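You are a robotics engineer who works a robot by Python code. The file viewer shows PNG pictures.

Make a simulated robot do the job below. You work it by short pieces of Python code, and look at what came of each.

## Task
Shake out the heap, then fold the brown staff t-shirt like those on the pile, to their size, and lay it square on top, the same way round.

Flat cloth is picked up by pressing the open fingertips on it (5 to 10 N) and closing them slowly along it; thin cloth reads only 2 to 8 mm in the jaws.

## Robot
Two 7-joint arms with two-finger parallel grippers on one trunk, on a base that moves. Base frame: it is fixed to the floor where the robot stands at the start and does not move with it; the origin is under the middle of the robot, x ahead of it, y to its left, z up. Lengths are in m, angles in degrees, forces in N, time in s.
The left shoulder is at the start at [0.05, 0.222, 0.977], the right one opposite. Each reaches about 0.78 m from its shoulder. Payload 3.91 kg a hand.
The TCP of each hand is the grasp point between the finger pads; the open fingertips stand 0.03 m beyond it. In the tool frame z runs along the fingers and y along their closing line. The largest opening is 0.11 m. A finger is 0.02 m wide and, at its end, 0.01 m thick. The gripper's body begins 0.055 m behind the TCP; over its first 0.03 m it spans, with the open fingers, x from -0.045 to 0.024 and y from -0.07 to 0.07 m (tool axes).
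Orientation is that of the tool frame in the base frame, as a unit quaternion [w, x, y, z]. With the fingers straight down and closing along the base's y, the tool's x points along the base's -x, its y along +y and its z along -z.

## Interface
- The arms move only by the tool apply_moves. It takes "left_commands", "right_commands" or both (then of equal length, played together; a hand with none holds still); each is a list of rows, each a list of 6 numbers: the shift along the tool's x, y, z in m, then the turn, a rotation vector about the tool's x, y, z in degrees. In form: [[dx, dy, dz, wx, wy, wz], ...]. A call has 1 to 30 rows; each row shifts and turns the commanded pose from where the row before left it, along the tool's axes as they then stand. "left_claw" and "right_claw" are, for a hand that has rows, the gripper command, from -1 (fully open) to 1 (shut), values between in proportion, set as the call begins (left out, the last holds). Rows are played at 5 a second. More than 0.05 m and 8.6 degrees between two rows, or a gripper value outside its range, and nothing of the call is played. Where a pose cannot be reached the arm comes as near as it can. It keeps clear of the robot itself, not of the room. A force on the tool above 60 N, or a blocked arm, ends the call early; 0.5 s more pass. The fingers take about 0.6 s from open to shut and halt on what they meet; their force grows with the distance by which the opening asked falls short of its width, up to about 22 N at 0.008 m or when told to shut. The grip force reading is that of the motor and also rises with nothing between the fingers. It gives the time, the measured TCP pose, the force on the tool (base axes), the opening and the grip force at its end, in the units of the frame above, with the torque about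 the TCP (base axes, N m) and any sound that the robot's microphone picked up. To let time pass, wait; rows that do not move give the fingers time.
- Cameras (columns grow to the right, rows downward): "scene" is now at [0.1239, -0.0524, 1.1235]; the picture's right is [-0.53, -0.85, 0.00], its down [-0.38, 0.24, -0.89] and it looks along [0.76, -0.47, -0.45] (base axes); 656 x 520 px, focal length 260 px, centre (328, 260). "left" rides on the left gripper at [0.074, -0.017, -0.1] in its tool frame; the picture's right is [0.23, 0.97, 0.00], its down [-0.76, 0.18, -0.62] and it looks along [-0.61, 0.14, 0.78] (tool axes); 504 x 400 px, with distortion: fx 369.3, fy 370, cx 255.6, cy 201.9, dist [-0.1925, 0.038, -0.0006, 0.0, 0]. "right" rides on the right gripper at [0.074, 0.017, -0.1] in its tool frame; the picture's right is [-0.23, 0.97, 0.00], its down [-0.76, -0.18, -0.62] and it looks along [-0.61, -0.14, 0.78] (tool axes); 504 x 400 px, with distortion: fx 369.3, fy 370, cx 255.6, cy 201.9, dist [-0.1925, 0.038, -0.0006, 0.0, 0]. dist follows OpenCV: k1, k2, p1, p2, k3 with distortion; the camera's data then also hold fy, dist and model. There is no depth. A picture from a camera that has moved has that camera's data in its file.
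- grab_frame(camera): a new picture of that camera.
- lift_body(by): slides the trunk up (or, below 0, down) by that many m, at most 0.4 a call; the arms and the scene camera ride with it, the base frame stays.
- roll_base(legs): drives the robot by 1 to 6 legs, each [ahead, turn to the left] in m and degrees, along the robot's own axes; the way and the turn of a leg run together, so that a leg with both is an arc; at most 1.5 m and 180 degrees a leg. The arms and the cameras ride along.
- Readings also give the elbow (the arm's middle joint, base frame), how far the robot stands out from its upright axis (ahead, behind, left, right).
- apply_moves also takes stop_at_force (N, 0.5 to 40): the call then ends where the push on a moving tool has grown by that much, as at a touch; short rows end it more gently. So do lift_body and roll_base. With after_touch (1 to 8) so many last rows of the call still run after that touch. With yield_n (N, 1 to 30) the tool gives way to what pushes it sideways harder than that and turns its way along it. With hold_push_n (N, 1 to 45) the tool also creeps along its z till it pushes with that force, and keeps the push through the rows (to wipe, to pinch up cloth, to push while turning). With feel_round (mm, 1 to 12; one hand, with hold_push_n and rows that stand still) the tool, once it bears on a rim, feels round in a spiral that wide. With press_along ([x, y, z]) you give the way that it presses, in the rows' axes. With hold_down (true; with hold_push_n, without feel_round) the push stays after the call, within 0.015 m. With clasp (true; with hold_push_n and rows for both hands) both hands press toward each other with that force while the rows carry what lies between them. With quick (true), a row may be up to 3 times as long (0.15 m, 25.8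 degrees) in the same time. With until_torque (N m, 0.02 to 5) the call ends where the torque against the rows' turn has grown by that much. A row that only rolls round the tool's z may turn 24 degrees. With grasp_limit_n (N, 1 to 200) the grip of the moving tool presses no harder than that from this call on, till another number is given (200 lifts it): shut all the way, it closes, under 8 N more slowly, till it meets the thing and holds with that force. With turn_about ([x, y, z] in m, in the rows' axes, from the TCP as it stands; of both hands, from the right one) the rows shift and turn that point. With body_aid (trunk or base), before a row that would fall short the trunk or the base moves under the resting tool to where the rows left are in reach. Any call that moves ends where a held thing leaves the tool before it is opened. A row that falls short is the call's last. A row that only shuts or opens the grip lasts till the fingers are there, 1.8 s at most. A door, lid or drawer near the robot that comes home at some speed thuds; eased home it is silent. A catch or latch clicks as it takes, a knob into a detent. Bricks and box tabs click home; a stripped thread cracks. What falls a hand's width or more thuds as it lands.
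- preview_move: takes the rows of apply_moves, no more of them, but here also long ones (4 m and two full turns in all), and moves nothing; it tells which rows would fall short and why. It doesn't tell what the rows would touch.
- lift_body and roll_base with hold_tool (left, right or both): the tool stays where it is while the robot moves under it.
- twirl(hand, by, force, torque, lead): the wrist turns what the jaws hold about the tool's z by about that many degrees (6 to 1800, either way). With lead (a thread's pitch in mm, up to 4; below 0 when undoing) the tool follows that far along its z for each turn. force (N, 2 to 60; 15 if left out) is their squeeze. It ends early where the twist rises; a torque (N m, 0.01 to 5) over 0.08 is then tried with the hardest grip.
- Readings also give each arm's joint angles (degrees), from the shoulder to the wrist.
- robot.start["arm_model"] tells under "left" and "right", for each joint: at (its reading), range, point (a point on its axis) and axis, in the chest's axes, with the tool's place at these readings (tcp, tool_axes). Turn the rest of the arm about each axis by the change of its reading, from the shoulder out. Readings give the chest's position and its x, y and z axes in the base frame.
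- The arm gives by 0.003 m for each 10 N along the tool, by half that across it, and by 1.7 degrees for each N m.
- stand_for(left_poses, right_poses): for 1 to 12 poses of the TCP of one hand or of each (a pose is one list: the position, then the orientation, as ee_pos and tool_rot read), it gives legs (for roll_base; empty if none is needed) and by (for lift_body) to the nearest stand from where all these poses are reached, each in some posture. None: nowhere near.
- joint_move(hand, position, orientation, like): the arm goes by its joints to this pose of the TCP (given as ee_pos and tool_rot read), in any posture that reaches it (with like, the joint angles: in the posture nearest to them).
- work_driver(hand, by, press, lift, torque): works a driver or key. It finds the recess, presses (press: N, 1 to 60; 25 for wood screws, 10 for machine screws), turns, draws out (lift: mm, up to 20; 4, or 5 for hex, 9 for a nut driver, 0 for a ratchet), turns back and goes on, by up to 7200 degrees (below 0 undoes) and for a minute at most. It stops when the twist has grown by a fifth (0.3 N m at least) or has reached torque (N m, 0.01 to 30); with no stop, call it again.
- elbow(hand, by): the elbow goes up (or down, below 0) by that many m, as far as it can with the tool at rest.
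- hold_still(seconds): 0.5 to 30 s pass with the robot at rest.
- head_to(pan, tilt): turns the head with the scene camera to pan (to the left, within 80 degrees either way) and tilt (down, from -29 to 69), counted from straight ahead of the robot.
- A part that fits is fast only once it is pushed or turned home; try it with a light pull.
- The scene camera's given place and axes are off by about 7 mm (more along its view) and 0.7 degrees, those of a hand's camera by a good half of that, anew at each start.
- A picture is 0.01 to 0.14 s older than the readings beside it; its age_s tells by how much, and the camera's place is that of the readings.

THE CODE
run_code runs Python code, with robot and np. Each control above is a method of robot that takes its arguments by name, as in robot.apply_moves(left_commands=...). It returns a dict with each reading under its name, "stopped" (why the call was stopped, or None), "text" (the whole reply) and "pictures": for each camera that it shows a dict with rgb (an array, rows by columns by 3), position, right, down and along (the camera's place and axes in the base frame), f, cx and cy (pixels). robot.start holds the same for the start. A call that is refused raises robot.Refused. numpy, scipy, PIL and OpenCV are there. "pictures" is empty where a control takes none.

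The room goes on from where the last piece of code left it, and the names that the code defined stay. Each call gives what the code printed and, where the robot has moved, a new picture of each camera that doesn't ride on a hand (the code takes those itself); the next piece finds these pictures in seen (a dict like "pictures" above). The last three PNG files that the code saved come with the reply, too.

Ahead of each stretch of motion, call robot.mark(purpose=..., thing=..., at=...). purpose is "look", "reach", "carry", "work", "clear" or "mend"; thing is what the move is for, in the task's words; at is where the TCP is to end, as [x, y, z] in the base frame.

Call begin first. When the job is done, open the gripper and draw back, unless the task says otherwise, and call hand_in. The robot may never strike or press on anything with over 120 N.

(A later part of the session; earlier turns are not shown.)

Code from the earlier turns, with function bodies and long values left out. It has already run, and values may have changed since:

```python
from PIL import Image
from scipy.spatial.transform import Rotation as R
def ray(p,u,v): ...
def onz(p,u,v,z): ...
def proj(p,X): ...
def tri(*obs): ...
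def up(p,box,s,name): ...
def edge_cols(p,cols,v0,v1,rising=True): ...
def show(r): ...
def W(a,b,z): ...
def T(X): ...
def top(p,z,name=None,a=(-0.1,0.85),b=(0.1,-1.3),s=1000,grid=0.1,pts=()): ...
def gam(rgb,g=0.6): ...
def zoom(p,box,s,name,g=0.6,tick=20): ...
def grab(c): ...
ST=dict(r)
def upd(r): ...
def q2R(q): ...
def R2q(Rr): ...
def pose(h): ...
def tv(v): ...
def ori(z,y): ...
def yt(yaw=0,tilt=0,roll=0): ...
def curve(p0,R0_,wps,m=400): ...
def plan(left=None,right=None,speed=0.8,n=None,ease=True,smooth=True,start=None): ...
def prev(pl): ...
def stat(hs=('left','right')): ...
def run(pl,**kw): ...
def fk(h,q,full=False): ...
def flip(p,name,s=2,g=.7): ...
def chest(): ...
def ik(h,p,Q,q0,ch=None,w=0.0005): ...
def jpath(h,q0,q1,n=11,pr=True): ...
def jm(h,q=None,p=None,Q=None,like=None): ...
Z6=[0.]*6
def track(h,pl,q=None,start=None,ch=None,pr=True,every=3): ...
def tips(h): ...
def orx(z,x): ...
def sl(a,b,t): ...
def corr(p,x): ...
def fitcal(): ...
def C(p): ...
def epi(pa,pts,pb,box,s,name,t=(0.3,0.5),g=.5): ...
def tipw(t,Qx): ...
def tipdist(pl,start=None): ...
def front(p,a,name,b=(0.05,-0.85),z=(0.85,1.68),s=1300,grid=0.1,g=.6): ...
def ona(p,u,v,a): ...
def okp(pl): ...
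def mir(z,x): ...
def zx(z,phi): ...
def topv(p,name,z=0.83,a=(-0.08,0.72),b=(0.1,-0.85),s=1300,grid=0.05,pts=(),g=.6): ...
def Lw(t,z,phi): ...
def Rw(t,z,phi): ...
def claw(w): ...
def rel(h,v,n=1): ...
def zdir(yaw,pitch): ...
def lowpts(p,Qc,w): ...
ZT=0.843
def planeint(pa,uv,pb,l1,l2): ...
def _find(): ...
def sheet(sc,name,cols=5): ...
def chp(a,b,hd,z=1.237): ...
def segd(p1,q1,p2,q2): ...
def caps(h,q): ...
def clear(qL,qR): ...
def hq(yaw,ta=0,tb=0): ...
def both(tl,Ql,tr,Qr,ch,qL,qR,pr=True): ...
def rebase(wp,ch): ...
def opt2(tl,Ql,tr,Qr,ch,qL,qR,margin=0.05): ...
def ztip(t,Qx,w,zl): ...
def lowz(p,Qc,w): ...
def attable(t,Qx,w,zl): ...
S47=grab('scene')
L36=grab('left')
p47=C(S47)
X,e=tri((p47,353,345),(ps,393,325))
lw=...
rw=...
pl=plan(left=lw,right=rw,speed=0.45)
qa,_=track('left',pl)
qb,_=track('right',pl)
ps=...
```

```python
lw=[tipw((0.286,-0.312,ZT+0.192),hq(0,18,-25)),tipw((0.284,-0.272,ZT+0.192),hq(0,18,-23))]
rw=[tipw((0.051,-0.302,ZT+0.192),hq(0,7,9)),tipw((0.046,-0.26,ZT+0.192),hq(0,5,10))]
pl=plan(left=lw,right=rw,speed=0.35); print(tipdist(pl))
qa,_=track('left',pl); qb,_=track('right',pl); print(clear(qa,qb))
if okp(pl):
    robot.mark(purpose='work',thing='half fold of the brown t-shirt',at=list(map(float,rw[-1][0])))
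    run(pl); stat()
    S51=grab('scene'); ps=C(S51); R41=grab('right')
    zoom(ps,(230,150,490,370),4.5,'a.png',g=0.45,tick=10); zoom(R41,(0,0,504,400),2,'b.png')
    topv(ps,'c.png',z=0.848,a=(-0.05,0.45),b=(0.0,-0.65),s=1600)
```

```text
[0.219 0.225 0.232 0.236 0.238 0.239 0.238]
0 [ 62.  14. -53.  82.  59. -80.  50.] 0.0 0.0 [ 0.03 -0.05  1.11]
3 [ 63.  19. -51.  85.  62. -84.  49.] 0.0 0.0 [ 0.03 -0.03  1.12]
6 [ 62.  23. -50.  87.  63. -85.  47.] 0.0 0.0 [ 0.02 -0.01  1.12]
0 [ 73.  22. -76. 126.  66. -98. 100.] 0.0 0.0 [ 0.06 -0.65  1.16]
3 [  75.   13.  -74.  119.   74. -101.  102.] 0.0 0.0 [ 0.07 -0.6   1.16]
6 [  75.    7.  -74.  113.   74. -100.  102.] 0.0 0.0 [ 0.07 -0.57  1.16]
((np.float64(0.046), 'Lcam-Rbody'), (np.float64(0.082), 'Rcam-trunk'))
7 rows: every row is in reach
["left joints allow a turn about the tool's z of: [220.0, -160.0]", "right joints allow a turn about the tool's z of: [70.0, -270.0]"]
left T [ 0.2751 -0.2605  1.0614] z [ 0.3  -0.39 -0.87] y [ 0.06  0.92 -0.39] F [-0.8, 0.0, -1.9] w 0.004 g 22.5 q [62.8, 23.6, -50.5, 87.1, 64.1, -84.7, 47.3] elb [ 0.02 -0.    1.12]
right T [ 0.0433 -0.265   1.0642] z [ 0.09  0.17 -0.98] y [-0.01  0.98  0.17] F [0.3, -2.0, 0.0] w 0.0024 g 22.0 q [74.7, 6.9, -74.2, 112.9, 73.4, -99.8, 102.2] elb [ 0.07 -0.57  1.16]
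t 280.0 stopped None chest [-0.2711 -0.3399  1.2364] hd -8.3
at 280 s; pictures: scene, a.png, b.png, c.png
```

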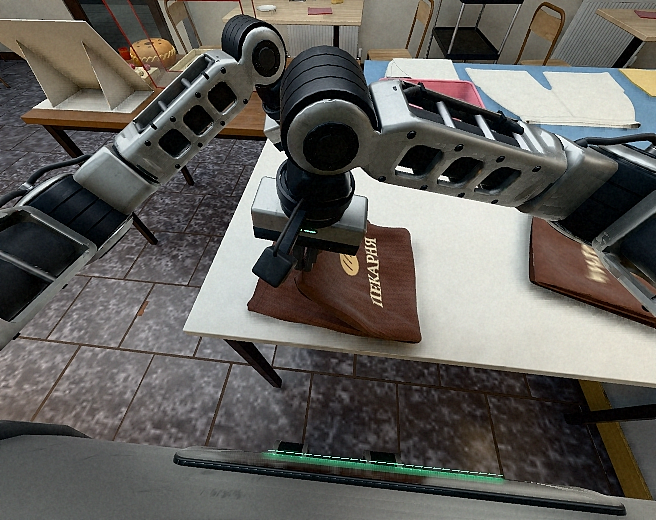

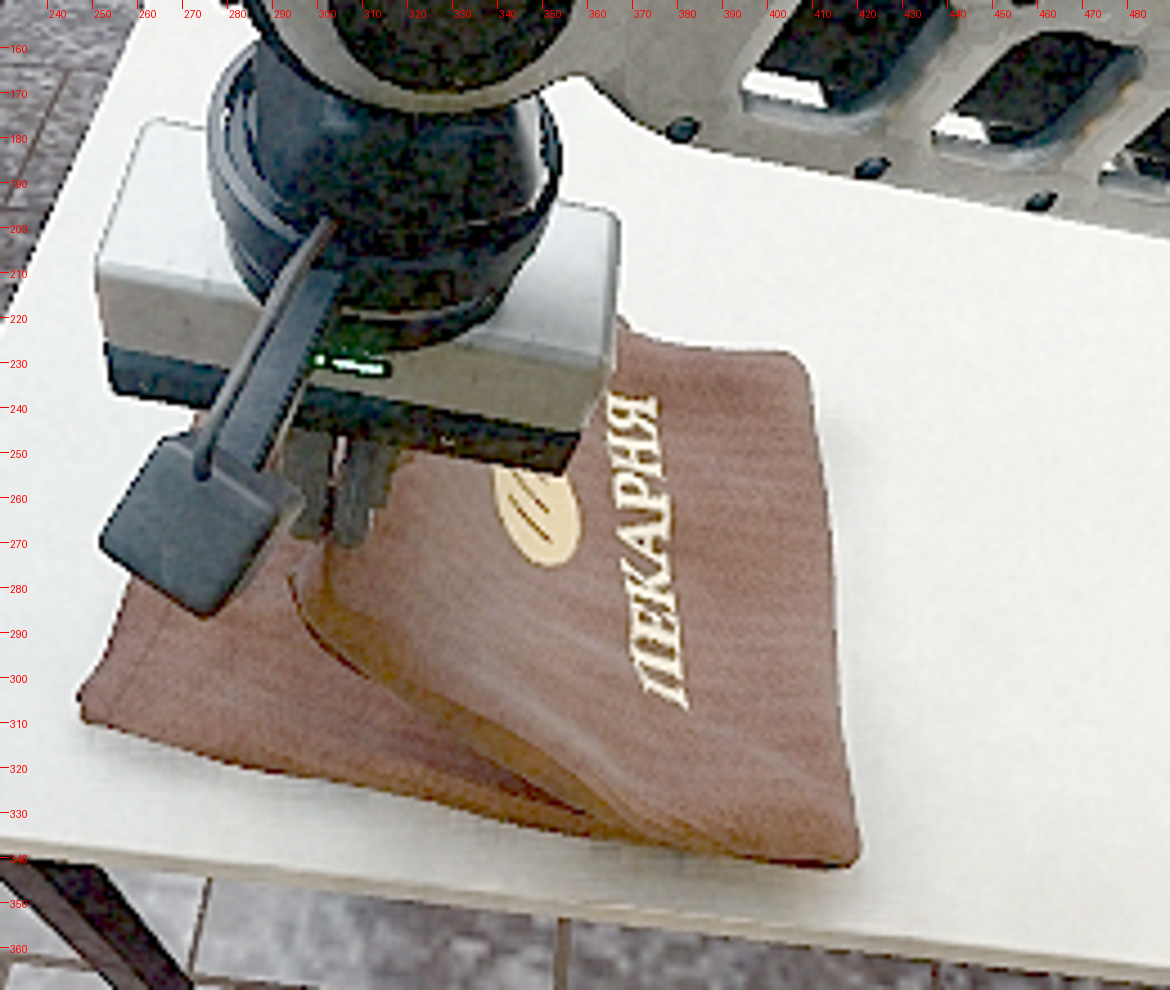

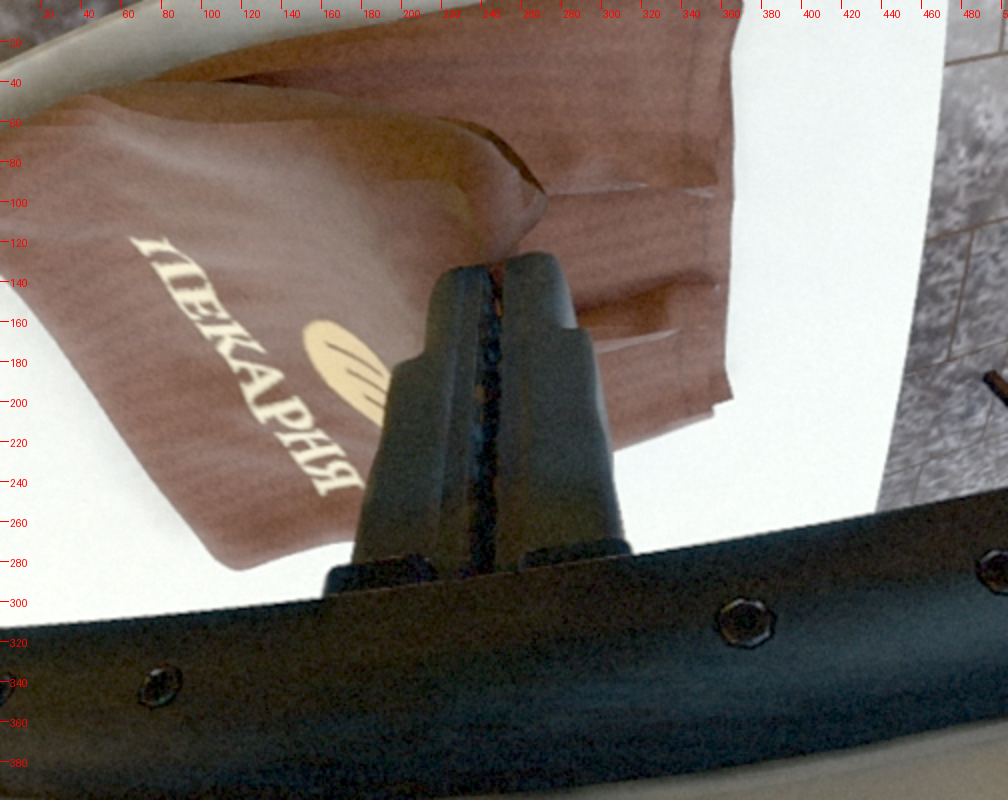

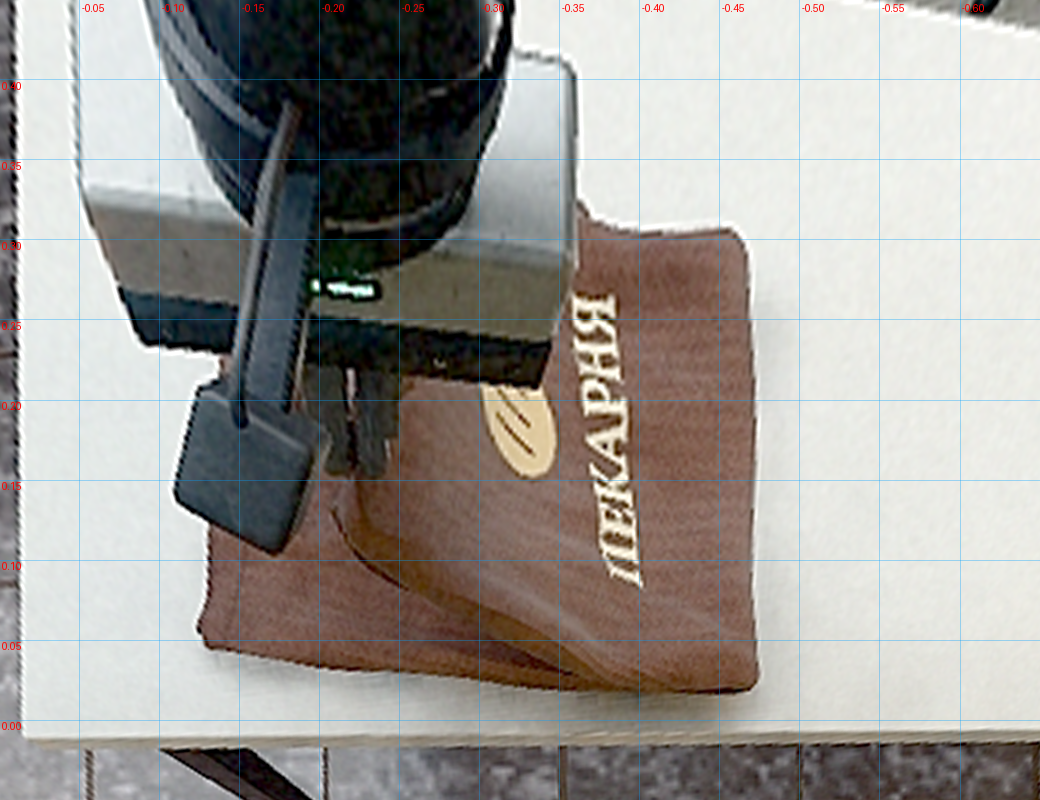

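```python
lw=[tipw((0.285,-0.222,ZT+0.135),hq(0,18,-24)),tipw((0.286,-0.188,ZT+0.08),hq(0,17,-26)),tipw((0.287,-0.172,ZT+0.045),hq(0,16,-28))]
rw=[tipw((0.048,-0.203,ZT+0.135),hq(0,5,8)),tipw((0.05,-0.167,ZT+0.08),hq(0,5,6)),tipw((0.052,-0.151,ZT+0.045),hq(0,5,5))]
pl=plan(left=lw,right=rw,speed=0.4); print(tipdist(pl))
qa,_=track('left',pl); qb,_=track('right',pl); print(clear(qa,qb))
if okp(pl):
    robot.mark(purpose='work',thing='half fold of the brown t-shirt',at=list(map(float,rw[-1][0])))
    run(pl); stat()
    S52=grab('scene'); ps=C(S52); R42=grab('right'); L37=grab('left')
    zoom(L37,(0,0,504,400),2,'a.png'); zoom(R42,(0,0,504,400),2,'b.png')
    topv(ps,'c.png',z=0.848,a=(-0.05,0.45),b=(0.0,-0.65),s=1600)
```

```text
[0.238 0.238 0.238 0.238 0.238 0.238 0.237 0.237 0.237 0.236 0.236 0.236]
0 [ 62.  24. -50.  87.  64. -84.  47.] 0.0 0.0 [ 0.02 -0.    1.12]
3 [ 57.  29. -49.  88.  64. -80.  42.] 0.0 0.0 [0.   0.02 1.1 ]
6 [ 52.  32. -48.  85.  66. -75.  35.] 0.0 0.0 [-0.02  0.04  1.09]
9 [ 47.  33. -47.  79.  69. -69.  26.] 0.0 0.0 [-0.03  0.04  1.07]
11 [ 46.  33. -47.  76.  71. -68.  22.] 0.0 0.0 [-0.04  0.04  1.07]
0 [ 74.   6. -75. 112.  73. -99. 102.] 0.0 0.0 [ 0.07 -0.56  1.16]
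3 [ 72.  -0. -80. 104.  68. -96. 101.] 0.0 0.0 [ 0.07 -0.53  1.15]
6 [ 70.  -7. -85.  94.  64. -92.  99.] 0.0 0.0 [ 0.06 -0.5   1.14]
9 [ 66. -13. -90.  82.  61. -87.  96.] 0.0 0.0 [ 0.04 -0.47  1.12]
11 [ 65. -15. -91.  78.  60. -85.  95.] 0.0 0.0 [ 0.04 -0.46  1.12]
((np.float64(0.044), 'Lfore-Rbody'), (np.float64(0.137), 'Rfore-trunk'))
12 rows: every row is in reach
["left joints allow a turn about the tool's z of: [190.0, -160.0]", "right joints allow a turn about the tool's z of: [90.0, -270.0]"]
left T [ 0.2792 -0.1576  0.9135] z [ 0.27 -0.46 -0.85] y [ 0.07  0.89 -0.46] F [-0.5, 0.3, -0.7] w 0.004 g 21.4 q [45.7, 33.2, -46.4, 76.1, 70.5, -67.5, 22.4] elb [-0.04  0.04  1.07]
right T [ 0.049  -0.1532  0.9179] z [ 0.08  0.09 -0.99] y [-0.    1.    0.09] F [1.1, -0.6, 0.0] w 0.0024 g 21.7 q [64.7, -14.6, -91.3, 78.0, 59.7, -85.3, 94.8] elb [ 0.04 -0.46  1.12]
t 283.5 stopped None chest [-0.2711 -0.34    1.2364] hd -8.3
at 283 s; pictures: scene, a.png, b.png, c.png
```

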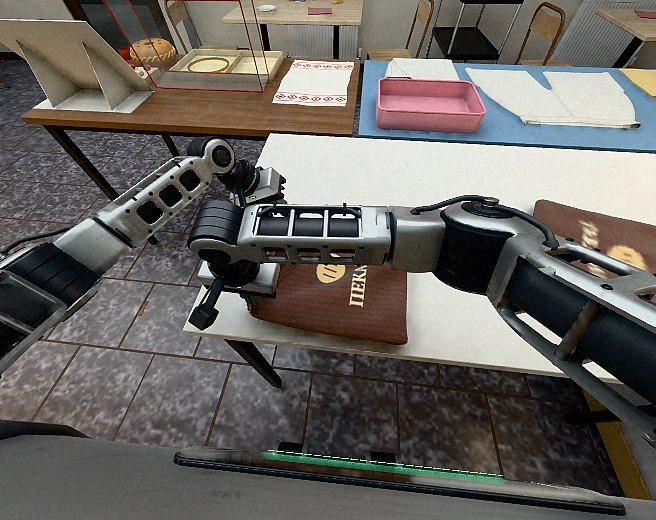

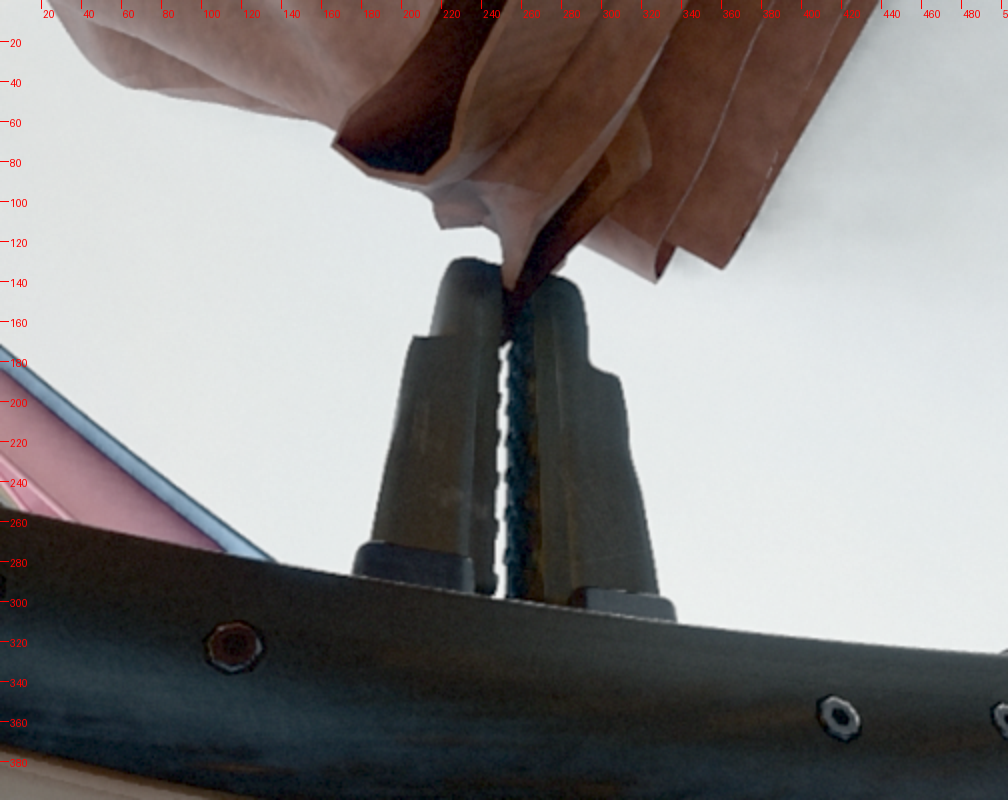

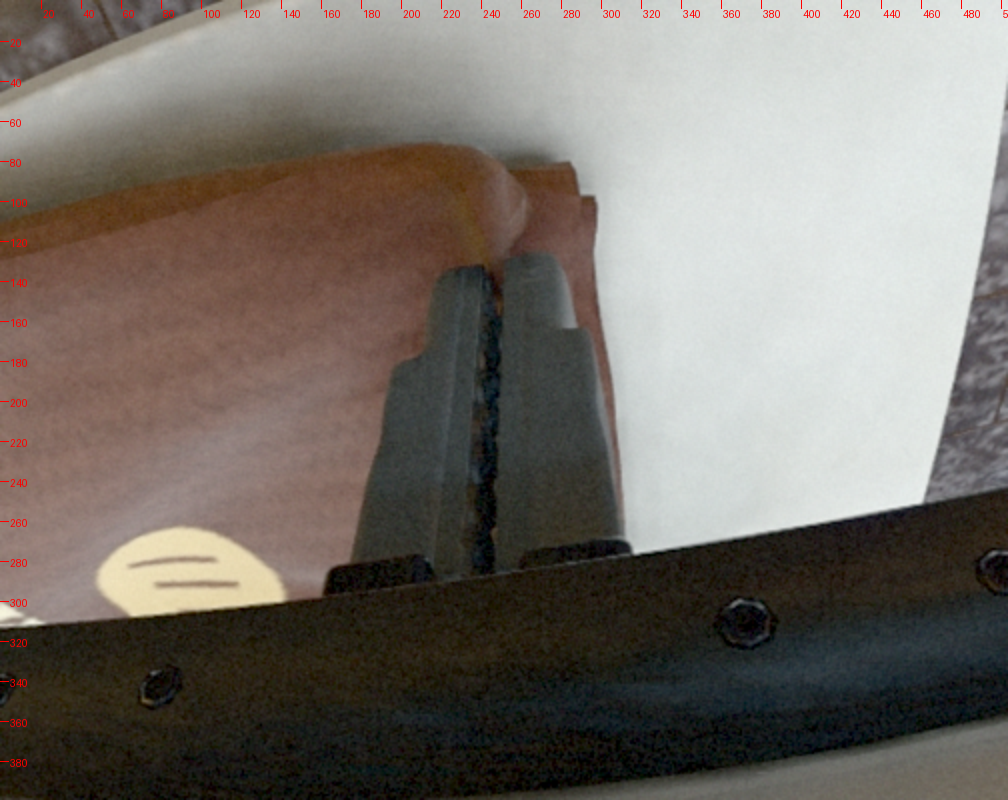

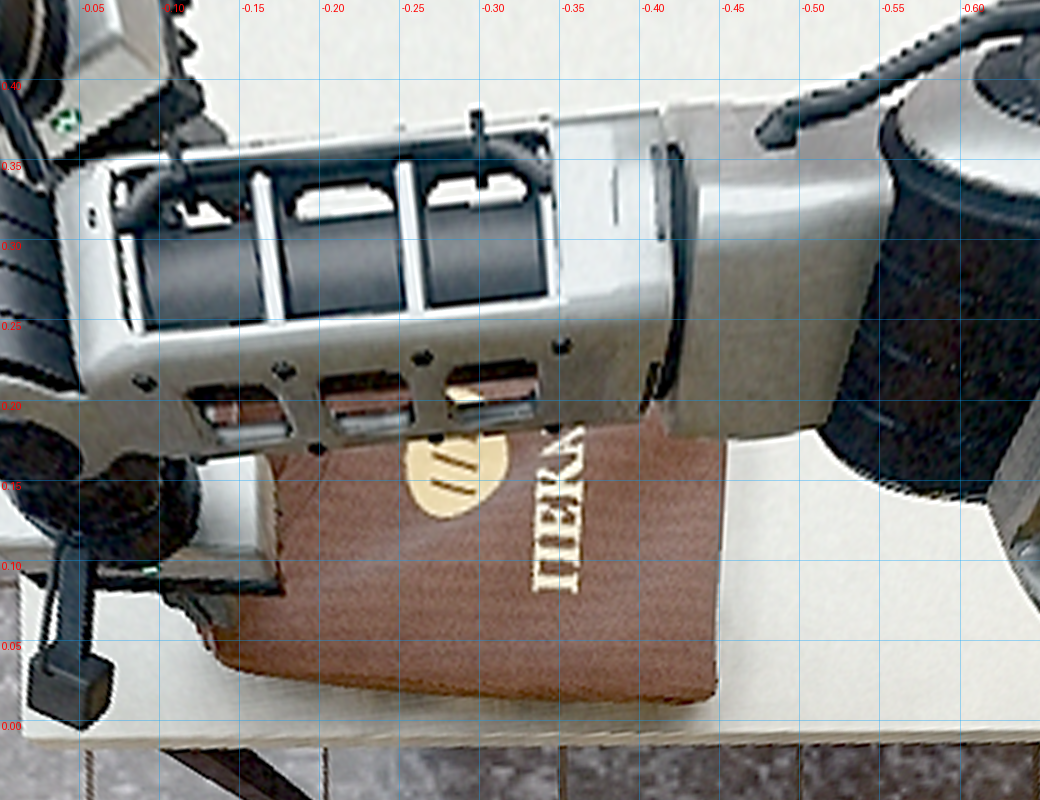

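```python
lw=[tipw((0.288,-0.155,ZT+0.022),hq(0,15,-35))]
rw=[tipw((0.053,-0.135,ZT+0.022),hq(0,5,4))]
pl=plan(left=lw,right=rw,n=4)
qa,_=track('left',pl); qb,_=track('right',pl); print(clear(qa,qb))
if okp(pl):
    robot.mark(purpose='work',thing='half fold of the brown t-shirt',at=list(map(float,rw[-1][0])))
    run(pl); stat()
    L38=grab('left'); R43=grab('right')
    robot.mark(purpose='clear',thing='brown t-shirt',at=list(map(float,rw[-1][0])))
    run({'left_commands':[Z6]*2,'right_commands':[Z6]*2},left_claw=claw(0.03),right_claw=claw(0.028)); stat()
    L39=grab('left'); R44=grab('right')
    def side(ps_,name,box=(60,0,460,260),s=1.9):
        ims=[Image.fromarray(gam(p['rgb'],0.55)).crop(box).resize((int((box[2]-box[0])*s),int((box[3]-box[1])*s)),Image.BICUBIC) for p in ps_]
        im=Image.new('RGB',(ims[0].width*2,ims[0].height*((len(ims)+1)//2)))
        for i,x in enumerate(ims): im.paste(x,((i%2)*x.width,(i//2)*x.height))
        im.save(name)
    side([L38,R43,L39,R44],'a.png')
```

```text
0 [ 45.  33. -46.  75.  72. -67.  20.] 0.0 0.0 [-0.04  0.04  1.07]
3 [ 43.  32. -42.  67.  80. -66.   9.] 0.0 0.0 [-0.05  0.04  1.06]
0 [ 64. -15. -92.  77.  60. -85.  95.] 0.0 0.0 [ 0.04 -0.46  1.11]
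3 [ 63. -19. -93.  70.  59. -83.  92.] 0.0 0.0 [ 0.03 -0.44  1.11]
((np.float64(0.045), 'Lfore-Rbody'), (np.float64(0.13), 'Rfore-trunk'))
4 rows: every row is in reach
["left joints allow a turn about the tool's z of: [180.0, -160.0]", "right joints allow a turn about the tool's z of: [80.0, -270.0]"]
left T [ 0.2807 -0.1385  0.8883] z [ 0.24 -0.57 -0.79] y [ 0.08  0.82 -0.57] F [-1.1, -0.1, -0.1] w 0.004 g 21.9 q [43.1, 32.3, -42.4, 66.8, 80.0, -65.9, 9.1] elb [-0.05  0.04  1.06]
right T [ 0.0499 -0.1376  0.8956] z [ 0.09  0.07 -0.99] y [-0.    1.    0.07] F [-0.8, -1.2, 0.8] w 0.0025 g 22.2 q [62.6, -18.7, -93.0, 70.2, 58.5, -83.0, 92.5] elb [ 0.03 -0.44  1.11]
t 284.7 stopped None chest [-0.2712 -0.3401  1.2364] hd -8.3
["left joints allow a turn about the tool's z of: [180.0, -160.0]", "right joints allow a turn about the tool's z of: [80.0, -270.0]"]
left T [ 0.2808 -0.1385  0.8886] z [ 0.24 -0.57 -0.79] y [ 0.08  0.82 -0.57] F [-0.6, 0.0, -0.6] w 0.03 g 0.1 q [43.1, 32.3, -42.5, 66.9, 79.9, -65.9, 9.2] elb [-0.05  0.04  1.06]
right T [ 0.0508 -0.1374  0.8952] z [ 0.09  0.07 -0.99] y [-0.01  1.    0.07] F [0.1, -0.3, -0.8] w 0.0285 g 0.1 q [62.6, -19.0, -93.1, 69.7, 58.5, -83.1, 92.3] elb [ 0.03 -0.44  1.11]
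t 286.0 stopped None chest [-0.2711 -0.3399  1.2364] hd -8.3
at 286 s; pictures: scene, a.png
```

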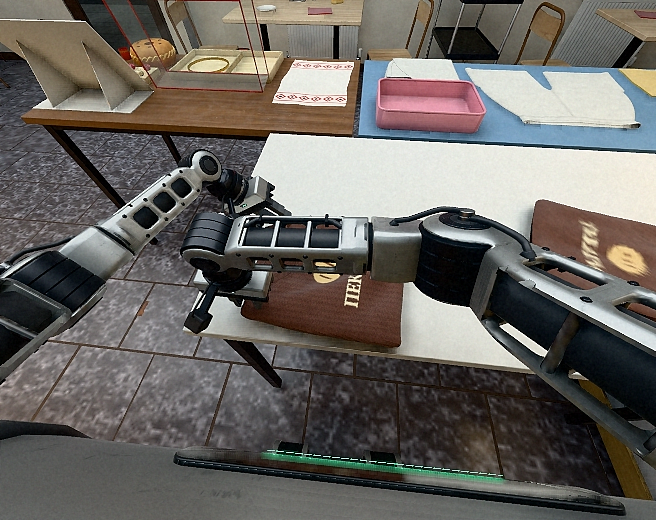

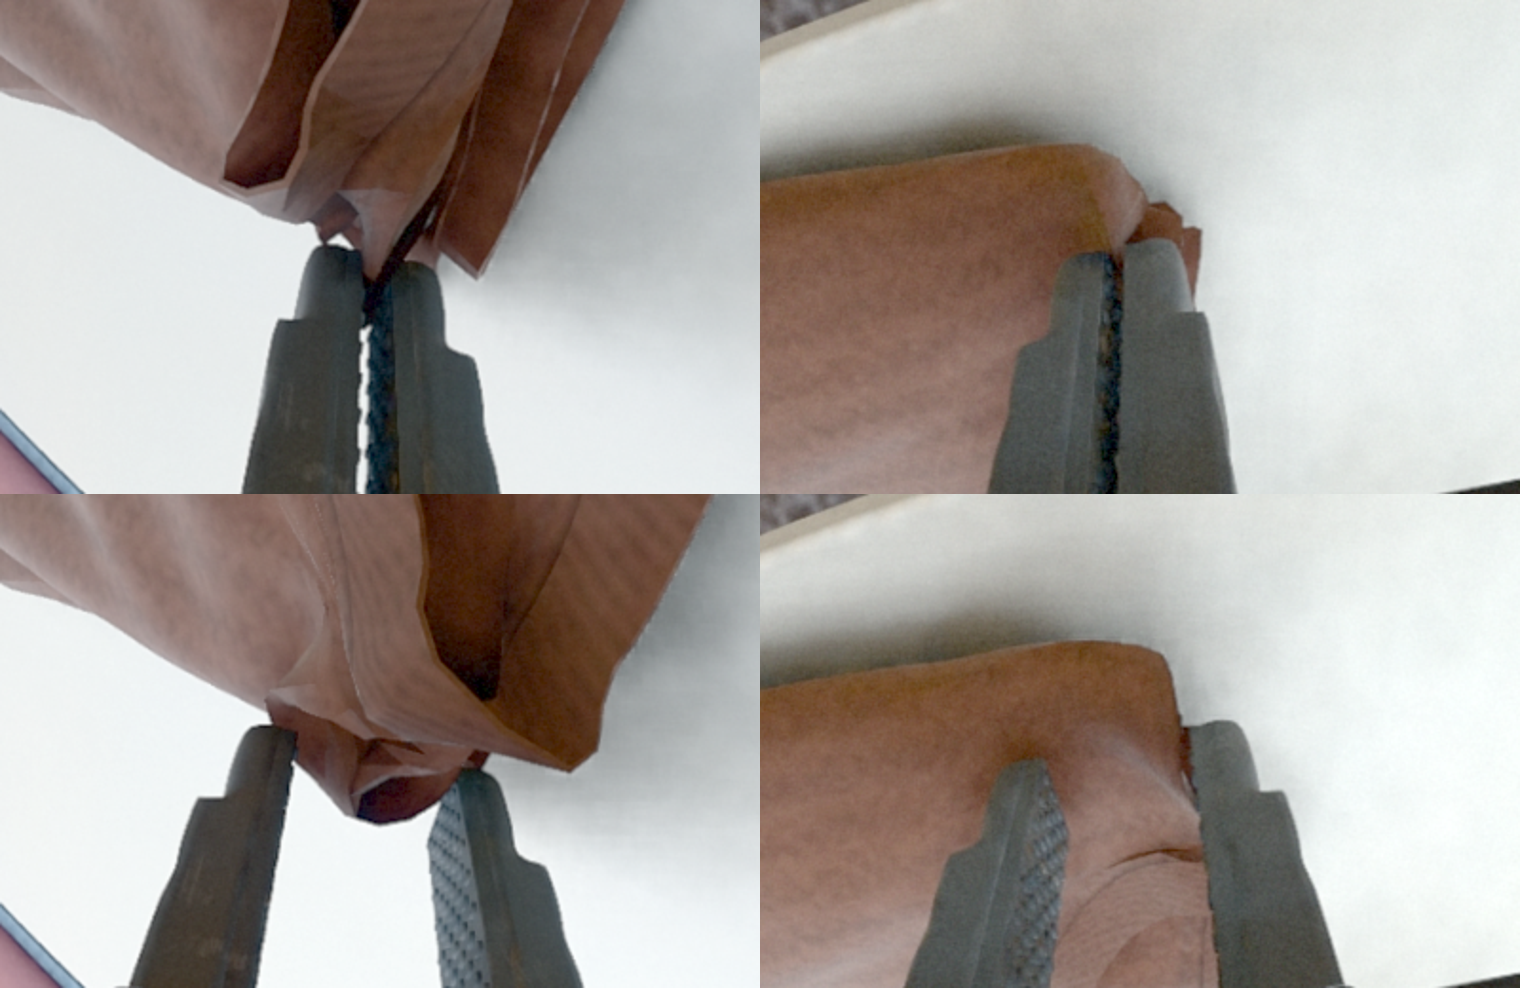

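```python
def pathclear(pl):
    st={h:list(pose(h)) for h in('left','right')}; q={h:np.array(ST[h+'_joint angles'],float) for h in st}; o=[]
    for i in range(len(pl['left_commands'])):
        e=0
        for h in st:
            rw=pl[h+'_commands'][i]; st[h][0]=st[h][0]+st[h][1].apply(rw[:3]); st[h][1]=st[h][1]*R.from_rotvec(rw[3:],degrees=True)
            q[h],e1,ea,_=ik(h,*st[h],q[h]); e=max(e,e1)
        c=clear(q['left'],q['right']); o.append((i,float(c[0][0]),c[0][1],float(c[1][0]),round(float(e),3)))
        if i%3==0 or i==len(pl['left_commands'])-1: print(o[-1],q['left'].round(0),q['right'].round(0))
    return min(x[1] for x in o),min(x[3] for x in o),max(x[4] for x in o)
CH2=chp(-0.2711,-0.34,40)
Lf=rebase(tipw((0.06,-0.14,ZT+0.13),hq(3,6,-5)),CH2); Rf=rebase(tipw((0.28,-0.15,ZT+0.13),hq(183,8,-3)),CH2)
print(T(Lf[0]),T(Rf[0]))
pL,QLc=pose('left'); pR,QR=pose('right')
lw=[(pL-QLc.apply([0,0,0.035])+tv((0,0.008,0)),QLc),tipw((0.265,-0.11,ZT+0.11),hq(-8,13,-28)),tipw((0.21,-0.17,ZT+0.13),hq(-18,10,-20)),tipw((0.14,-0.29,ZT+0.135),hq(-28,6,-13)),Lf]
rw=[(pR+tv((0,0.006,0.04)),QR),tipw((0.07,-0.19,ZT+0.115),hq(30,6,5)),tipw((0.14,-0.35,ZT+0.135),hq(70,6,2)),tipw((0.225,-0.48,ZT+0.135),hq(110,5,-3)),Rf]
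pl=plan(left=lw,right=rw,speed=0.85)
print(pathclear(pl)); okp(pl)
```

```text
[ 0.1119 -0.3842  1.0021] [ 0.2769 -0.5286  1.0021]
(0, 0.045, 'Lfore-Rbody', 0.131, 0.0) [ 43.  35. -42.  69.  81. -67.   9.] [ 64. -19. -92.  71.  60. -85.  93.]
(3, 0.056, 'Lcam-Rbody', 0.138, 0.0) [ 46.  41. -41.  78.  81. -75.  12.] [ 71. -15. -88.  80.  65. -90.  80.]
(6, 0.087, 'Lcam-Rbody', 0.118, 0.0) [ 49.  43. -43.  84.  79. -80.  14.] [ 75.  -3. -87.  94.  69. -91.  60.]
(9, 0.102, 'Lbody-Rwrist', 0.164, 0.0) [ 50.  43. -46.  95.  75. -83.  21.] [ 79.  14. -86. 103.  74. -90.  31.]
(12, 0.095, 'Lbody-Rwrist', 0.19, 0.0) [ 52.  40. -50. 104.  70. -88.  29.] [ 81.  27. -87. 103.  77. -89.  -2.]
(15, 0.097, 'Lbody-Rwrist', 0.184, 0.0) [ 55.  31. -57. 110.  65. -95.  38.] [ 83.  34. -89.  96.  79. -88. -37.]
(18, 0.105, 'Lbody-Rwrist', 0.162, 0.0) [  58.   19.  -63.  107.   63. -100.   43.] [ 85.  35. -90.  87.  80. -88. -68.]
(21, 0.105, 'Lwrist-Rwrist', 0.15, 0.0) [  61.    8.  -67.   99.   62. -102.   44.] [ 86.  33. -92.  78.  80. -87. -95.]
(22, 0.102, 'Lwrist-Rwrist', 0.15, 0.0) [  61.    6.  -68.   98.   62. -103.   43.] [ 86.  33. -92.  77.  79. -87. -98.]
(0.045, 0.118, 0.0)
23 rows: every row is in reach
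at 287 s; pictures: scene
```

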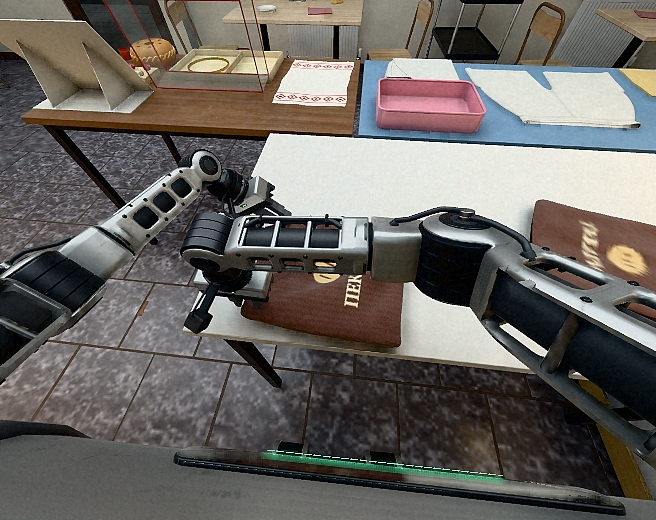

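```python
robot.mark(purpose='clear',thing='brown t-shirt',at=list(map(float,Rf[0])))
run({k:v[:13] for k,v in pl.items()}); stat(); PLrest={k:v[13:] for k,v in pl.items()}
S53=grab('scene'); ps=C(S53); L40=grab('left'); R45=grab('right')
topv(ps,'a.png',z=0.856,a=(-0.05,0.42),b=(-0.02,-0.58),s=2000); zoom(L40,(0,0,504,400),2,'b.png'); zoom(R45,(0,0,504,400),2,'c.png')
```

```text
["left joints allow a turn about the tool's z of: [200.0, -160.0]", "right joints allow a turn about the tool's z of: [180.0, -170.0]"]
left T [ 0.1878 -0.1849  1.0031] z [ 0.15 -0.31 -0.94] y [ 0.37  0.9  -0.24] F [0.1, 0.0, -1.2] w 0.03 g 0.0 q [52.6, 40.4, -51.0, 104.4, 70.5, -87.9, 29.1] elb [-0.04  0.07  1.1 ]
right T [ 0.1567 -0.3877  1.008 ] z [ 0.09  0.01 -1.  ] y [-0.98  0.18 -0.09] F [0.1, 0.7, 0.2] w 0.0285 g 0.0 q [81.6, 26.8, -87.4, 103.5, 77.3, -88.7, -1.6] elb [ 0.06 -0.67  1.2 ]
t 289.8 stopped None chest [-0.271  -0.3397  1.2363] hd -8.3
at 290 s; pictures: scene, a.png, b.png, c.png
```

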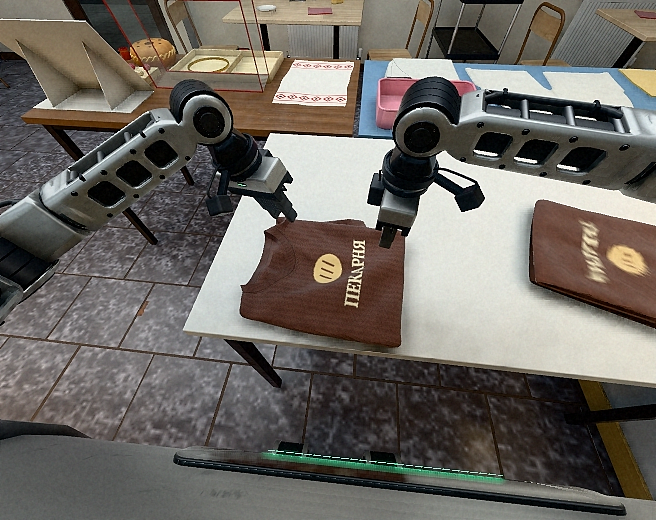

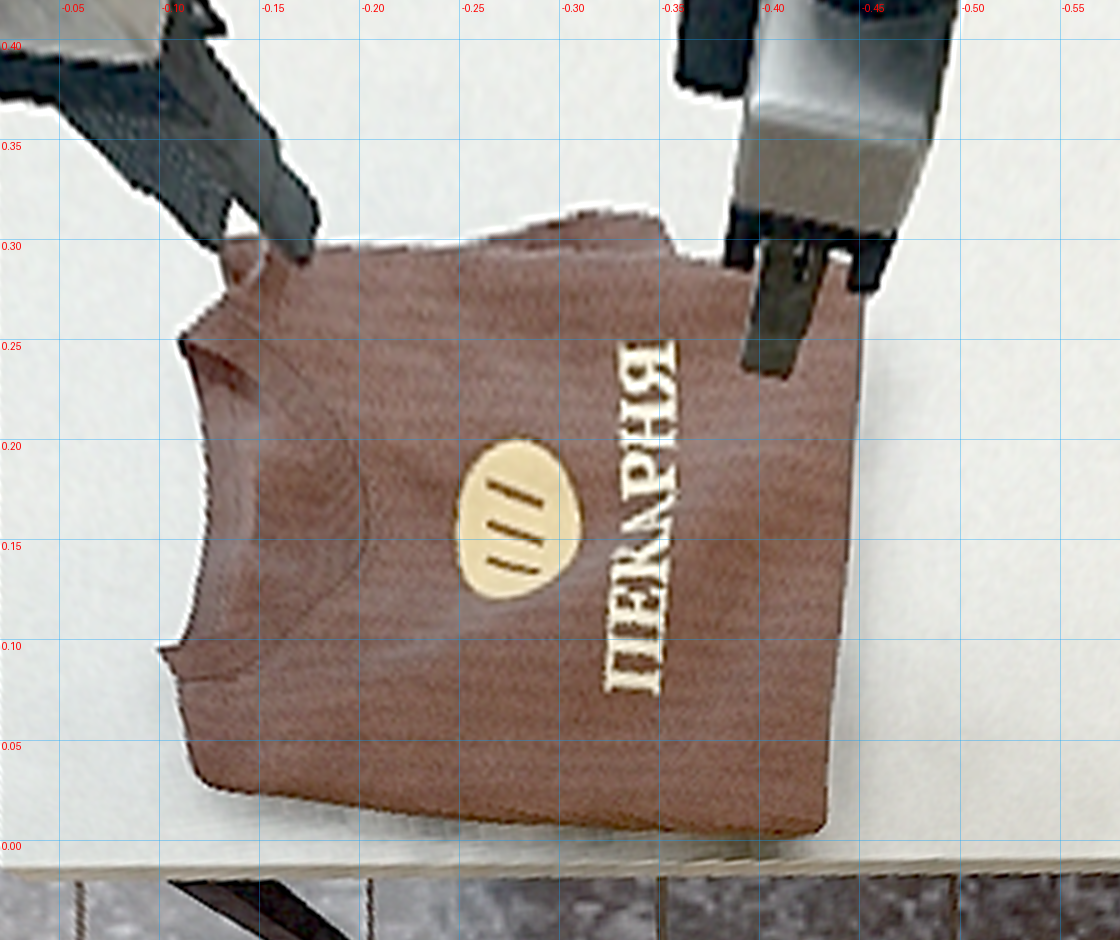

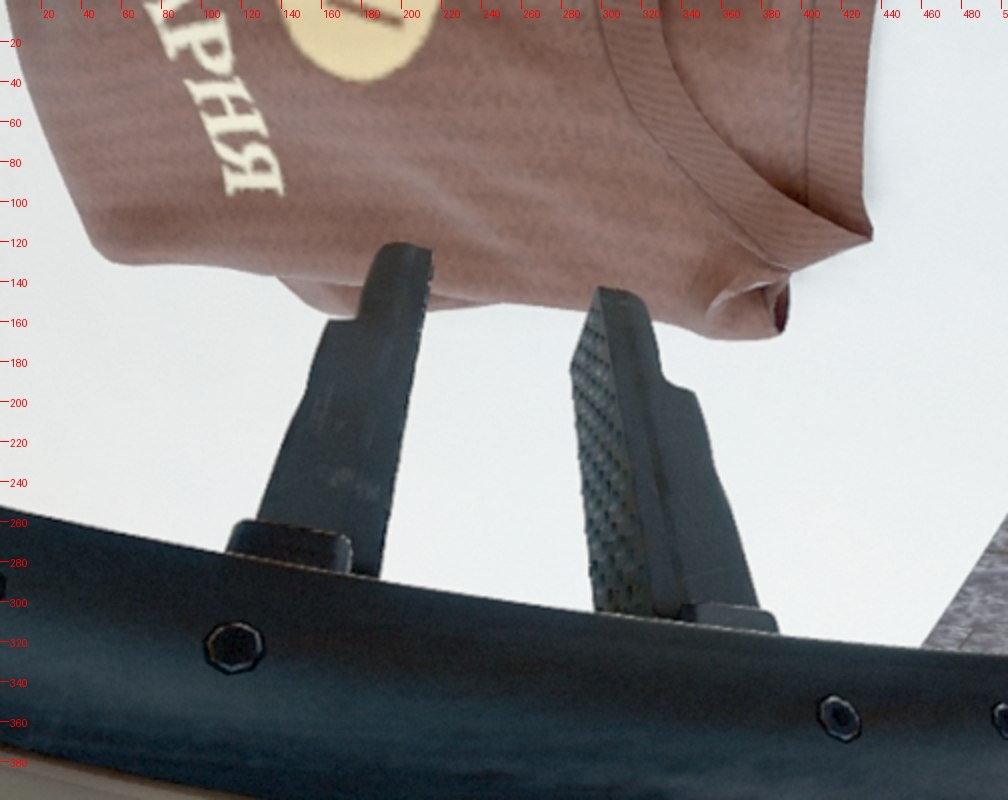

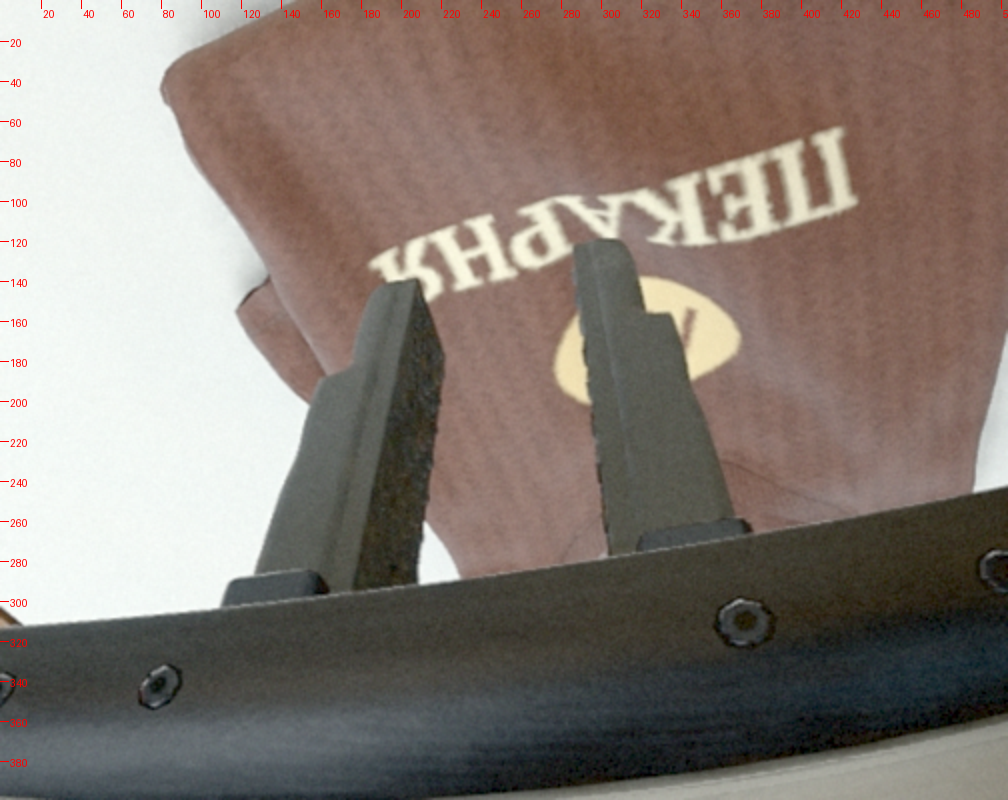

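```python
robot.mark(purpose='reach',thing='folded brown t-shirt',at=list(map(float,W(0.065,-0.1315,0.875))))
run(PLrest,left_claw=claw(0.054),right_claw=claw(0.058))
r=upd(robot.roll_base(legs=[[0,38]])); print(r['stopped']); stat()
S54=grab('scene'); ps=C(S54); L41=grab('left'); R46=grab('right')
topv(ps,'a.png',z=0.858,a=(-0.05,0.42),b=(-0.02,-0.58),s=1800)
def mk2(h,p,name,a,b,z=0.855,s=3500):
    pts=[]; P,Qc=pose(h); w=ST[h+'_width']/2
    for x in(-.01,.01):
        for y in(-w-0.01,-w,w,w+0.01): pts.append(T(P+Qc.apply([x,y,0.03]))[:2])
    topv(p,name,z=z,a=a,b=b,s=s,grid=0.02,pts=pts)
mk2('left',L41,'b.png',(-0.02,0.32),(-0.04,-0.34),s=2600); mk2('right',R46,'c.png',(0.02,0.36),(-0.04,-0.34),s=2600)
```

```text
["left joints allow a turn about the tool's z of: [220.0, -130.0]", "right joints allow a turn about the tool's z of: [270.0, -70.0]"]
None
left T [ 0.0564 -0.1354  1.0023] z [ 0.11 -0.09 -0.99] y [-0.05  0.99 -0.1 ] F [0.8, 0.8, -0.5] w 0.054 g 0.1 q [61.3, 6.6, -67.8, 97.6, 62.3, -102.0, 43.4] elb [-0.18  0.04  1.1 ]
right T [ 0.2745 -0.1479  1.0016] z [ 0.14 -0.05 -0.99] y [ 0.05 -1.    0.06] F [0.4, 0.3, 0.7] w 0.0575 g 0.2 q [86.4, 33.2, -93.5, 77.7, 80.1, -86.3, -97.4] elb [ 0.2  -0.42  1.22]
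t 294.7 stopped None chest [-0.2711 -0.3397  1.2376] hd 30.1
at 295 s; pictures: scene, a.png, b.png, c.png
```

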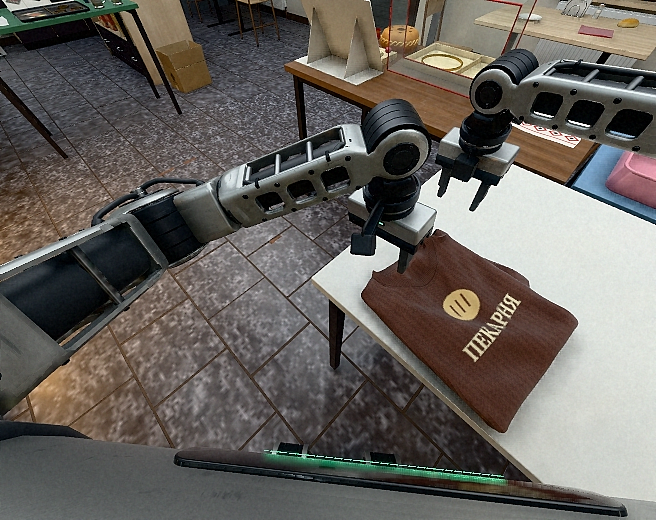

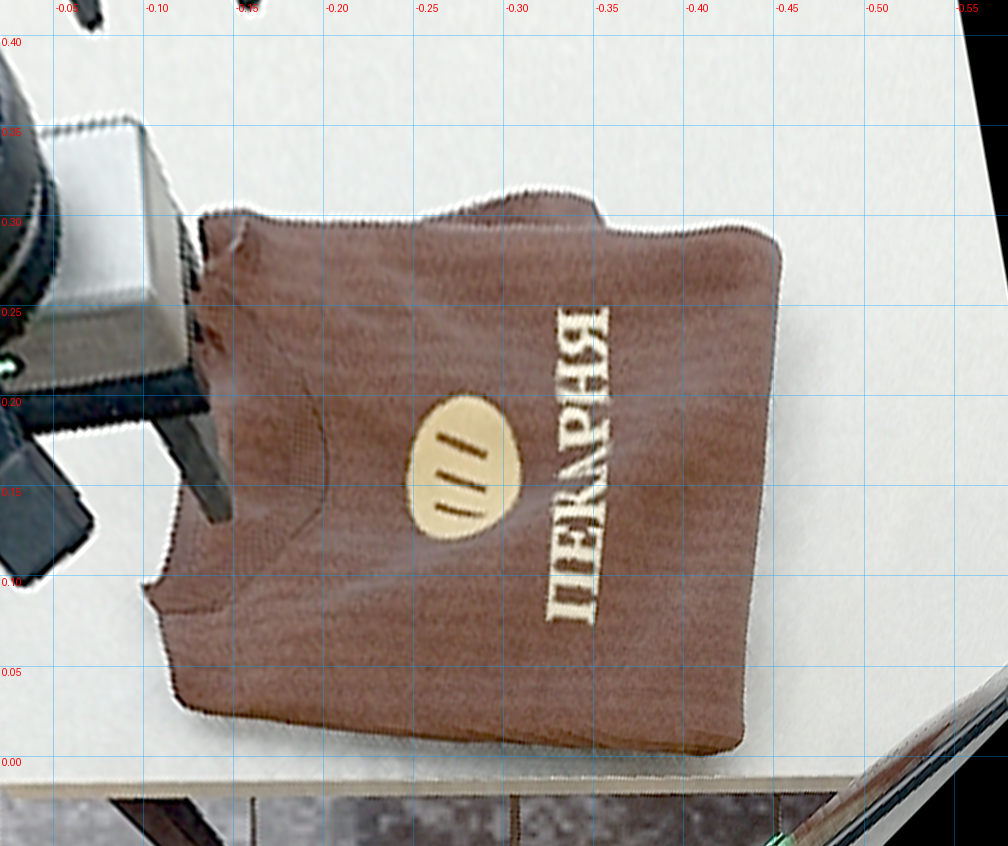

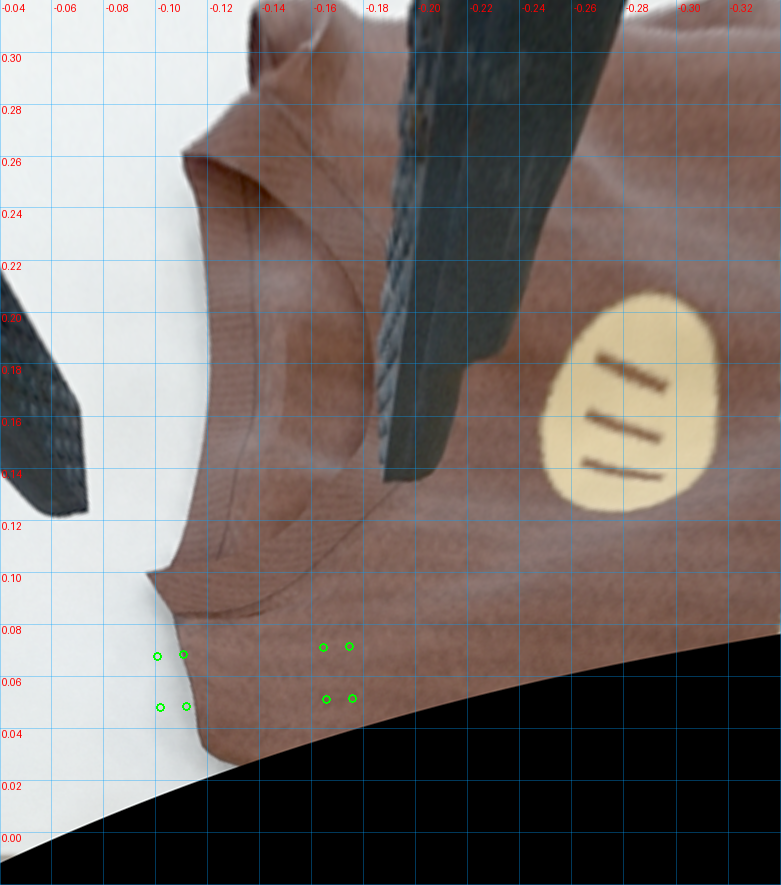

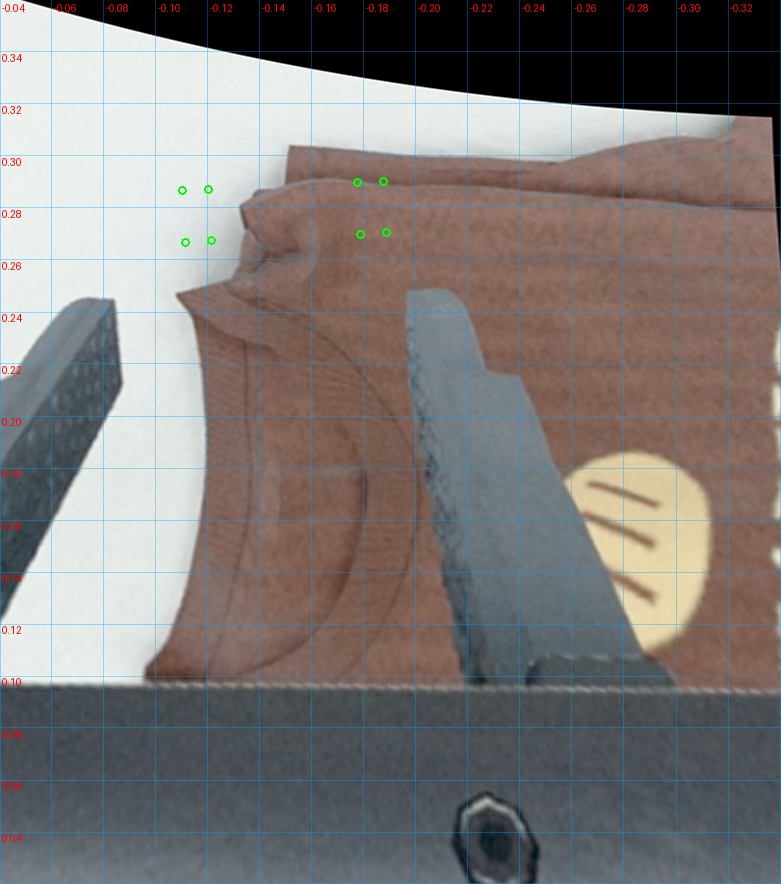

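```python
QL2=hq(4.5,0,-5); QR2=hq(184.5,3,-5)
lw=[tipw((0.065,-0.132,ZT+0.05),QL2),attable((0.066,-0.131),QL2,0.054,0.8415)]
rw=[tipw((0.279,-0.152,ZT+0.05),QR2),attable((0.279,-0.152),QR2,0.0575,0.8415)]
pl=plan(left=lw,right=rw,speed=0.45)
print(pathclear(pl))
if okp(pl):
    robot.mark(purpose='reach',thing='folded brown t-shirt',at=list(map(float,lw[-1][0])))
    run(pl); stat(); print([round(lowz(*pose(h),ST[h+'_width']),4) for h in('left','right')],ST['left_torque'],ST['right_torque'])
    L42=grab('left'); R47=grab('right'); side([L42,R47],'a.png',box=(80,20,440,280),s=2.1)
```

```text
(0, 0.101, 'Lwrist-Rwrist', 0.153, 0.0) [  61.    7.  -68.   97.   62. -101.   43.] [ 86.  33. -94.  77.  80. -86. -98.]
(3, 0.095, 'Lwrist-Rwrist', 0.166, 0.0) [ 58.   5. -72.  88.  60. -97.  39.] [  80.   30.  -95.   69.   81.  -82. -103.]
(6, 0.093, 'Lwrist-Rwrist', 0.171, 0.0) [ 54.   4. -75.  80.  57. -91.  35.] [  75.   26.  -96.   62.   80.  -76. -106.]
(7, 0.093, 'Lwrist-Rwrist', 0.171, 0.0) [ 53.   4. -76.  80.  56. -90.  35.] [  74.   26.  -96.   61.   79.  -76. -107.]
(0.093, 0.153, 0.0)
8 rows: every row is in reach
["left joints allow a turn about the tool's z of: [210.0, -160.0]", "right joints allow a turn about the tool's z of: [280.0, -60.0]"]
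left T [ 0.0658 -0.1281  0.876 ] z [ 0.   -0.09 -1.  ] y [-0.08  0.99 -0.09] F [0.1, 0.5, 3.3] w 0.0541 g 0.3 q [52.9, 3.7, -75.2, 79.6, 55.7, -90.6, 34.5] elb [-0.19  0.02  1.06]
right T [ 0.2774 -0.1489  0.8765] z [ 0.05 -0.09 -0.99] y [ 0.08 -0.99  0.09] F [-1.4, 0.4, 5.1] w 0.0576 g 0.0 q [73.0, 26.0, -94.4, 60.5, 77.9, -76.6, -106.8] elb [ 0.19 -0.39  1.16]
t 296.8 stopped None chest [-0.2716 -0.3401  1.2378] hd 30.1
[np.float64(0.8429), np.float64(0.8426)] [-0.32, -0.06, 0.02] [-0.2, -0.17, -0.04]
at 297 s; pictures: scene, a.png
```

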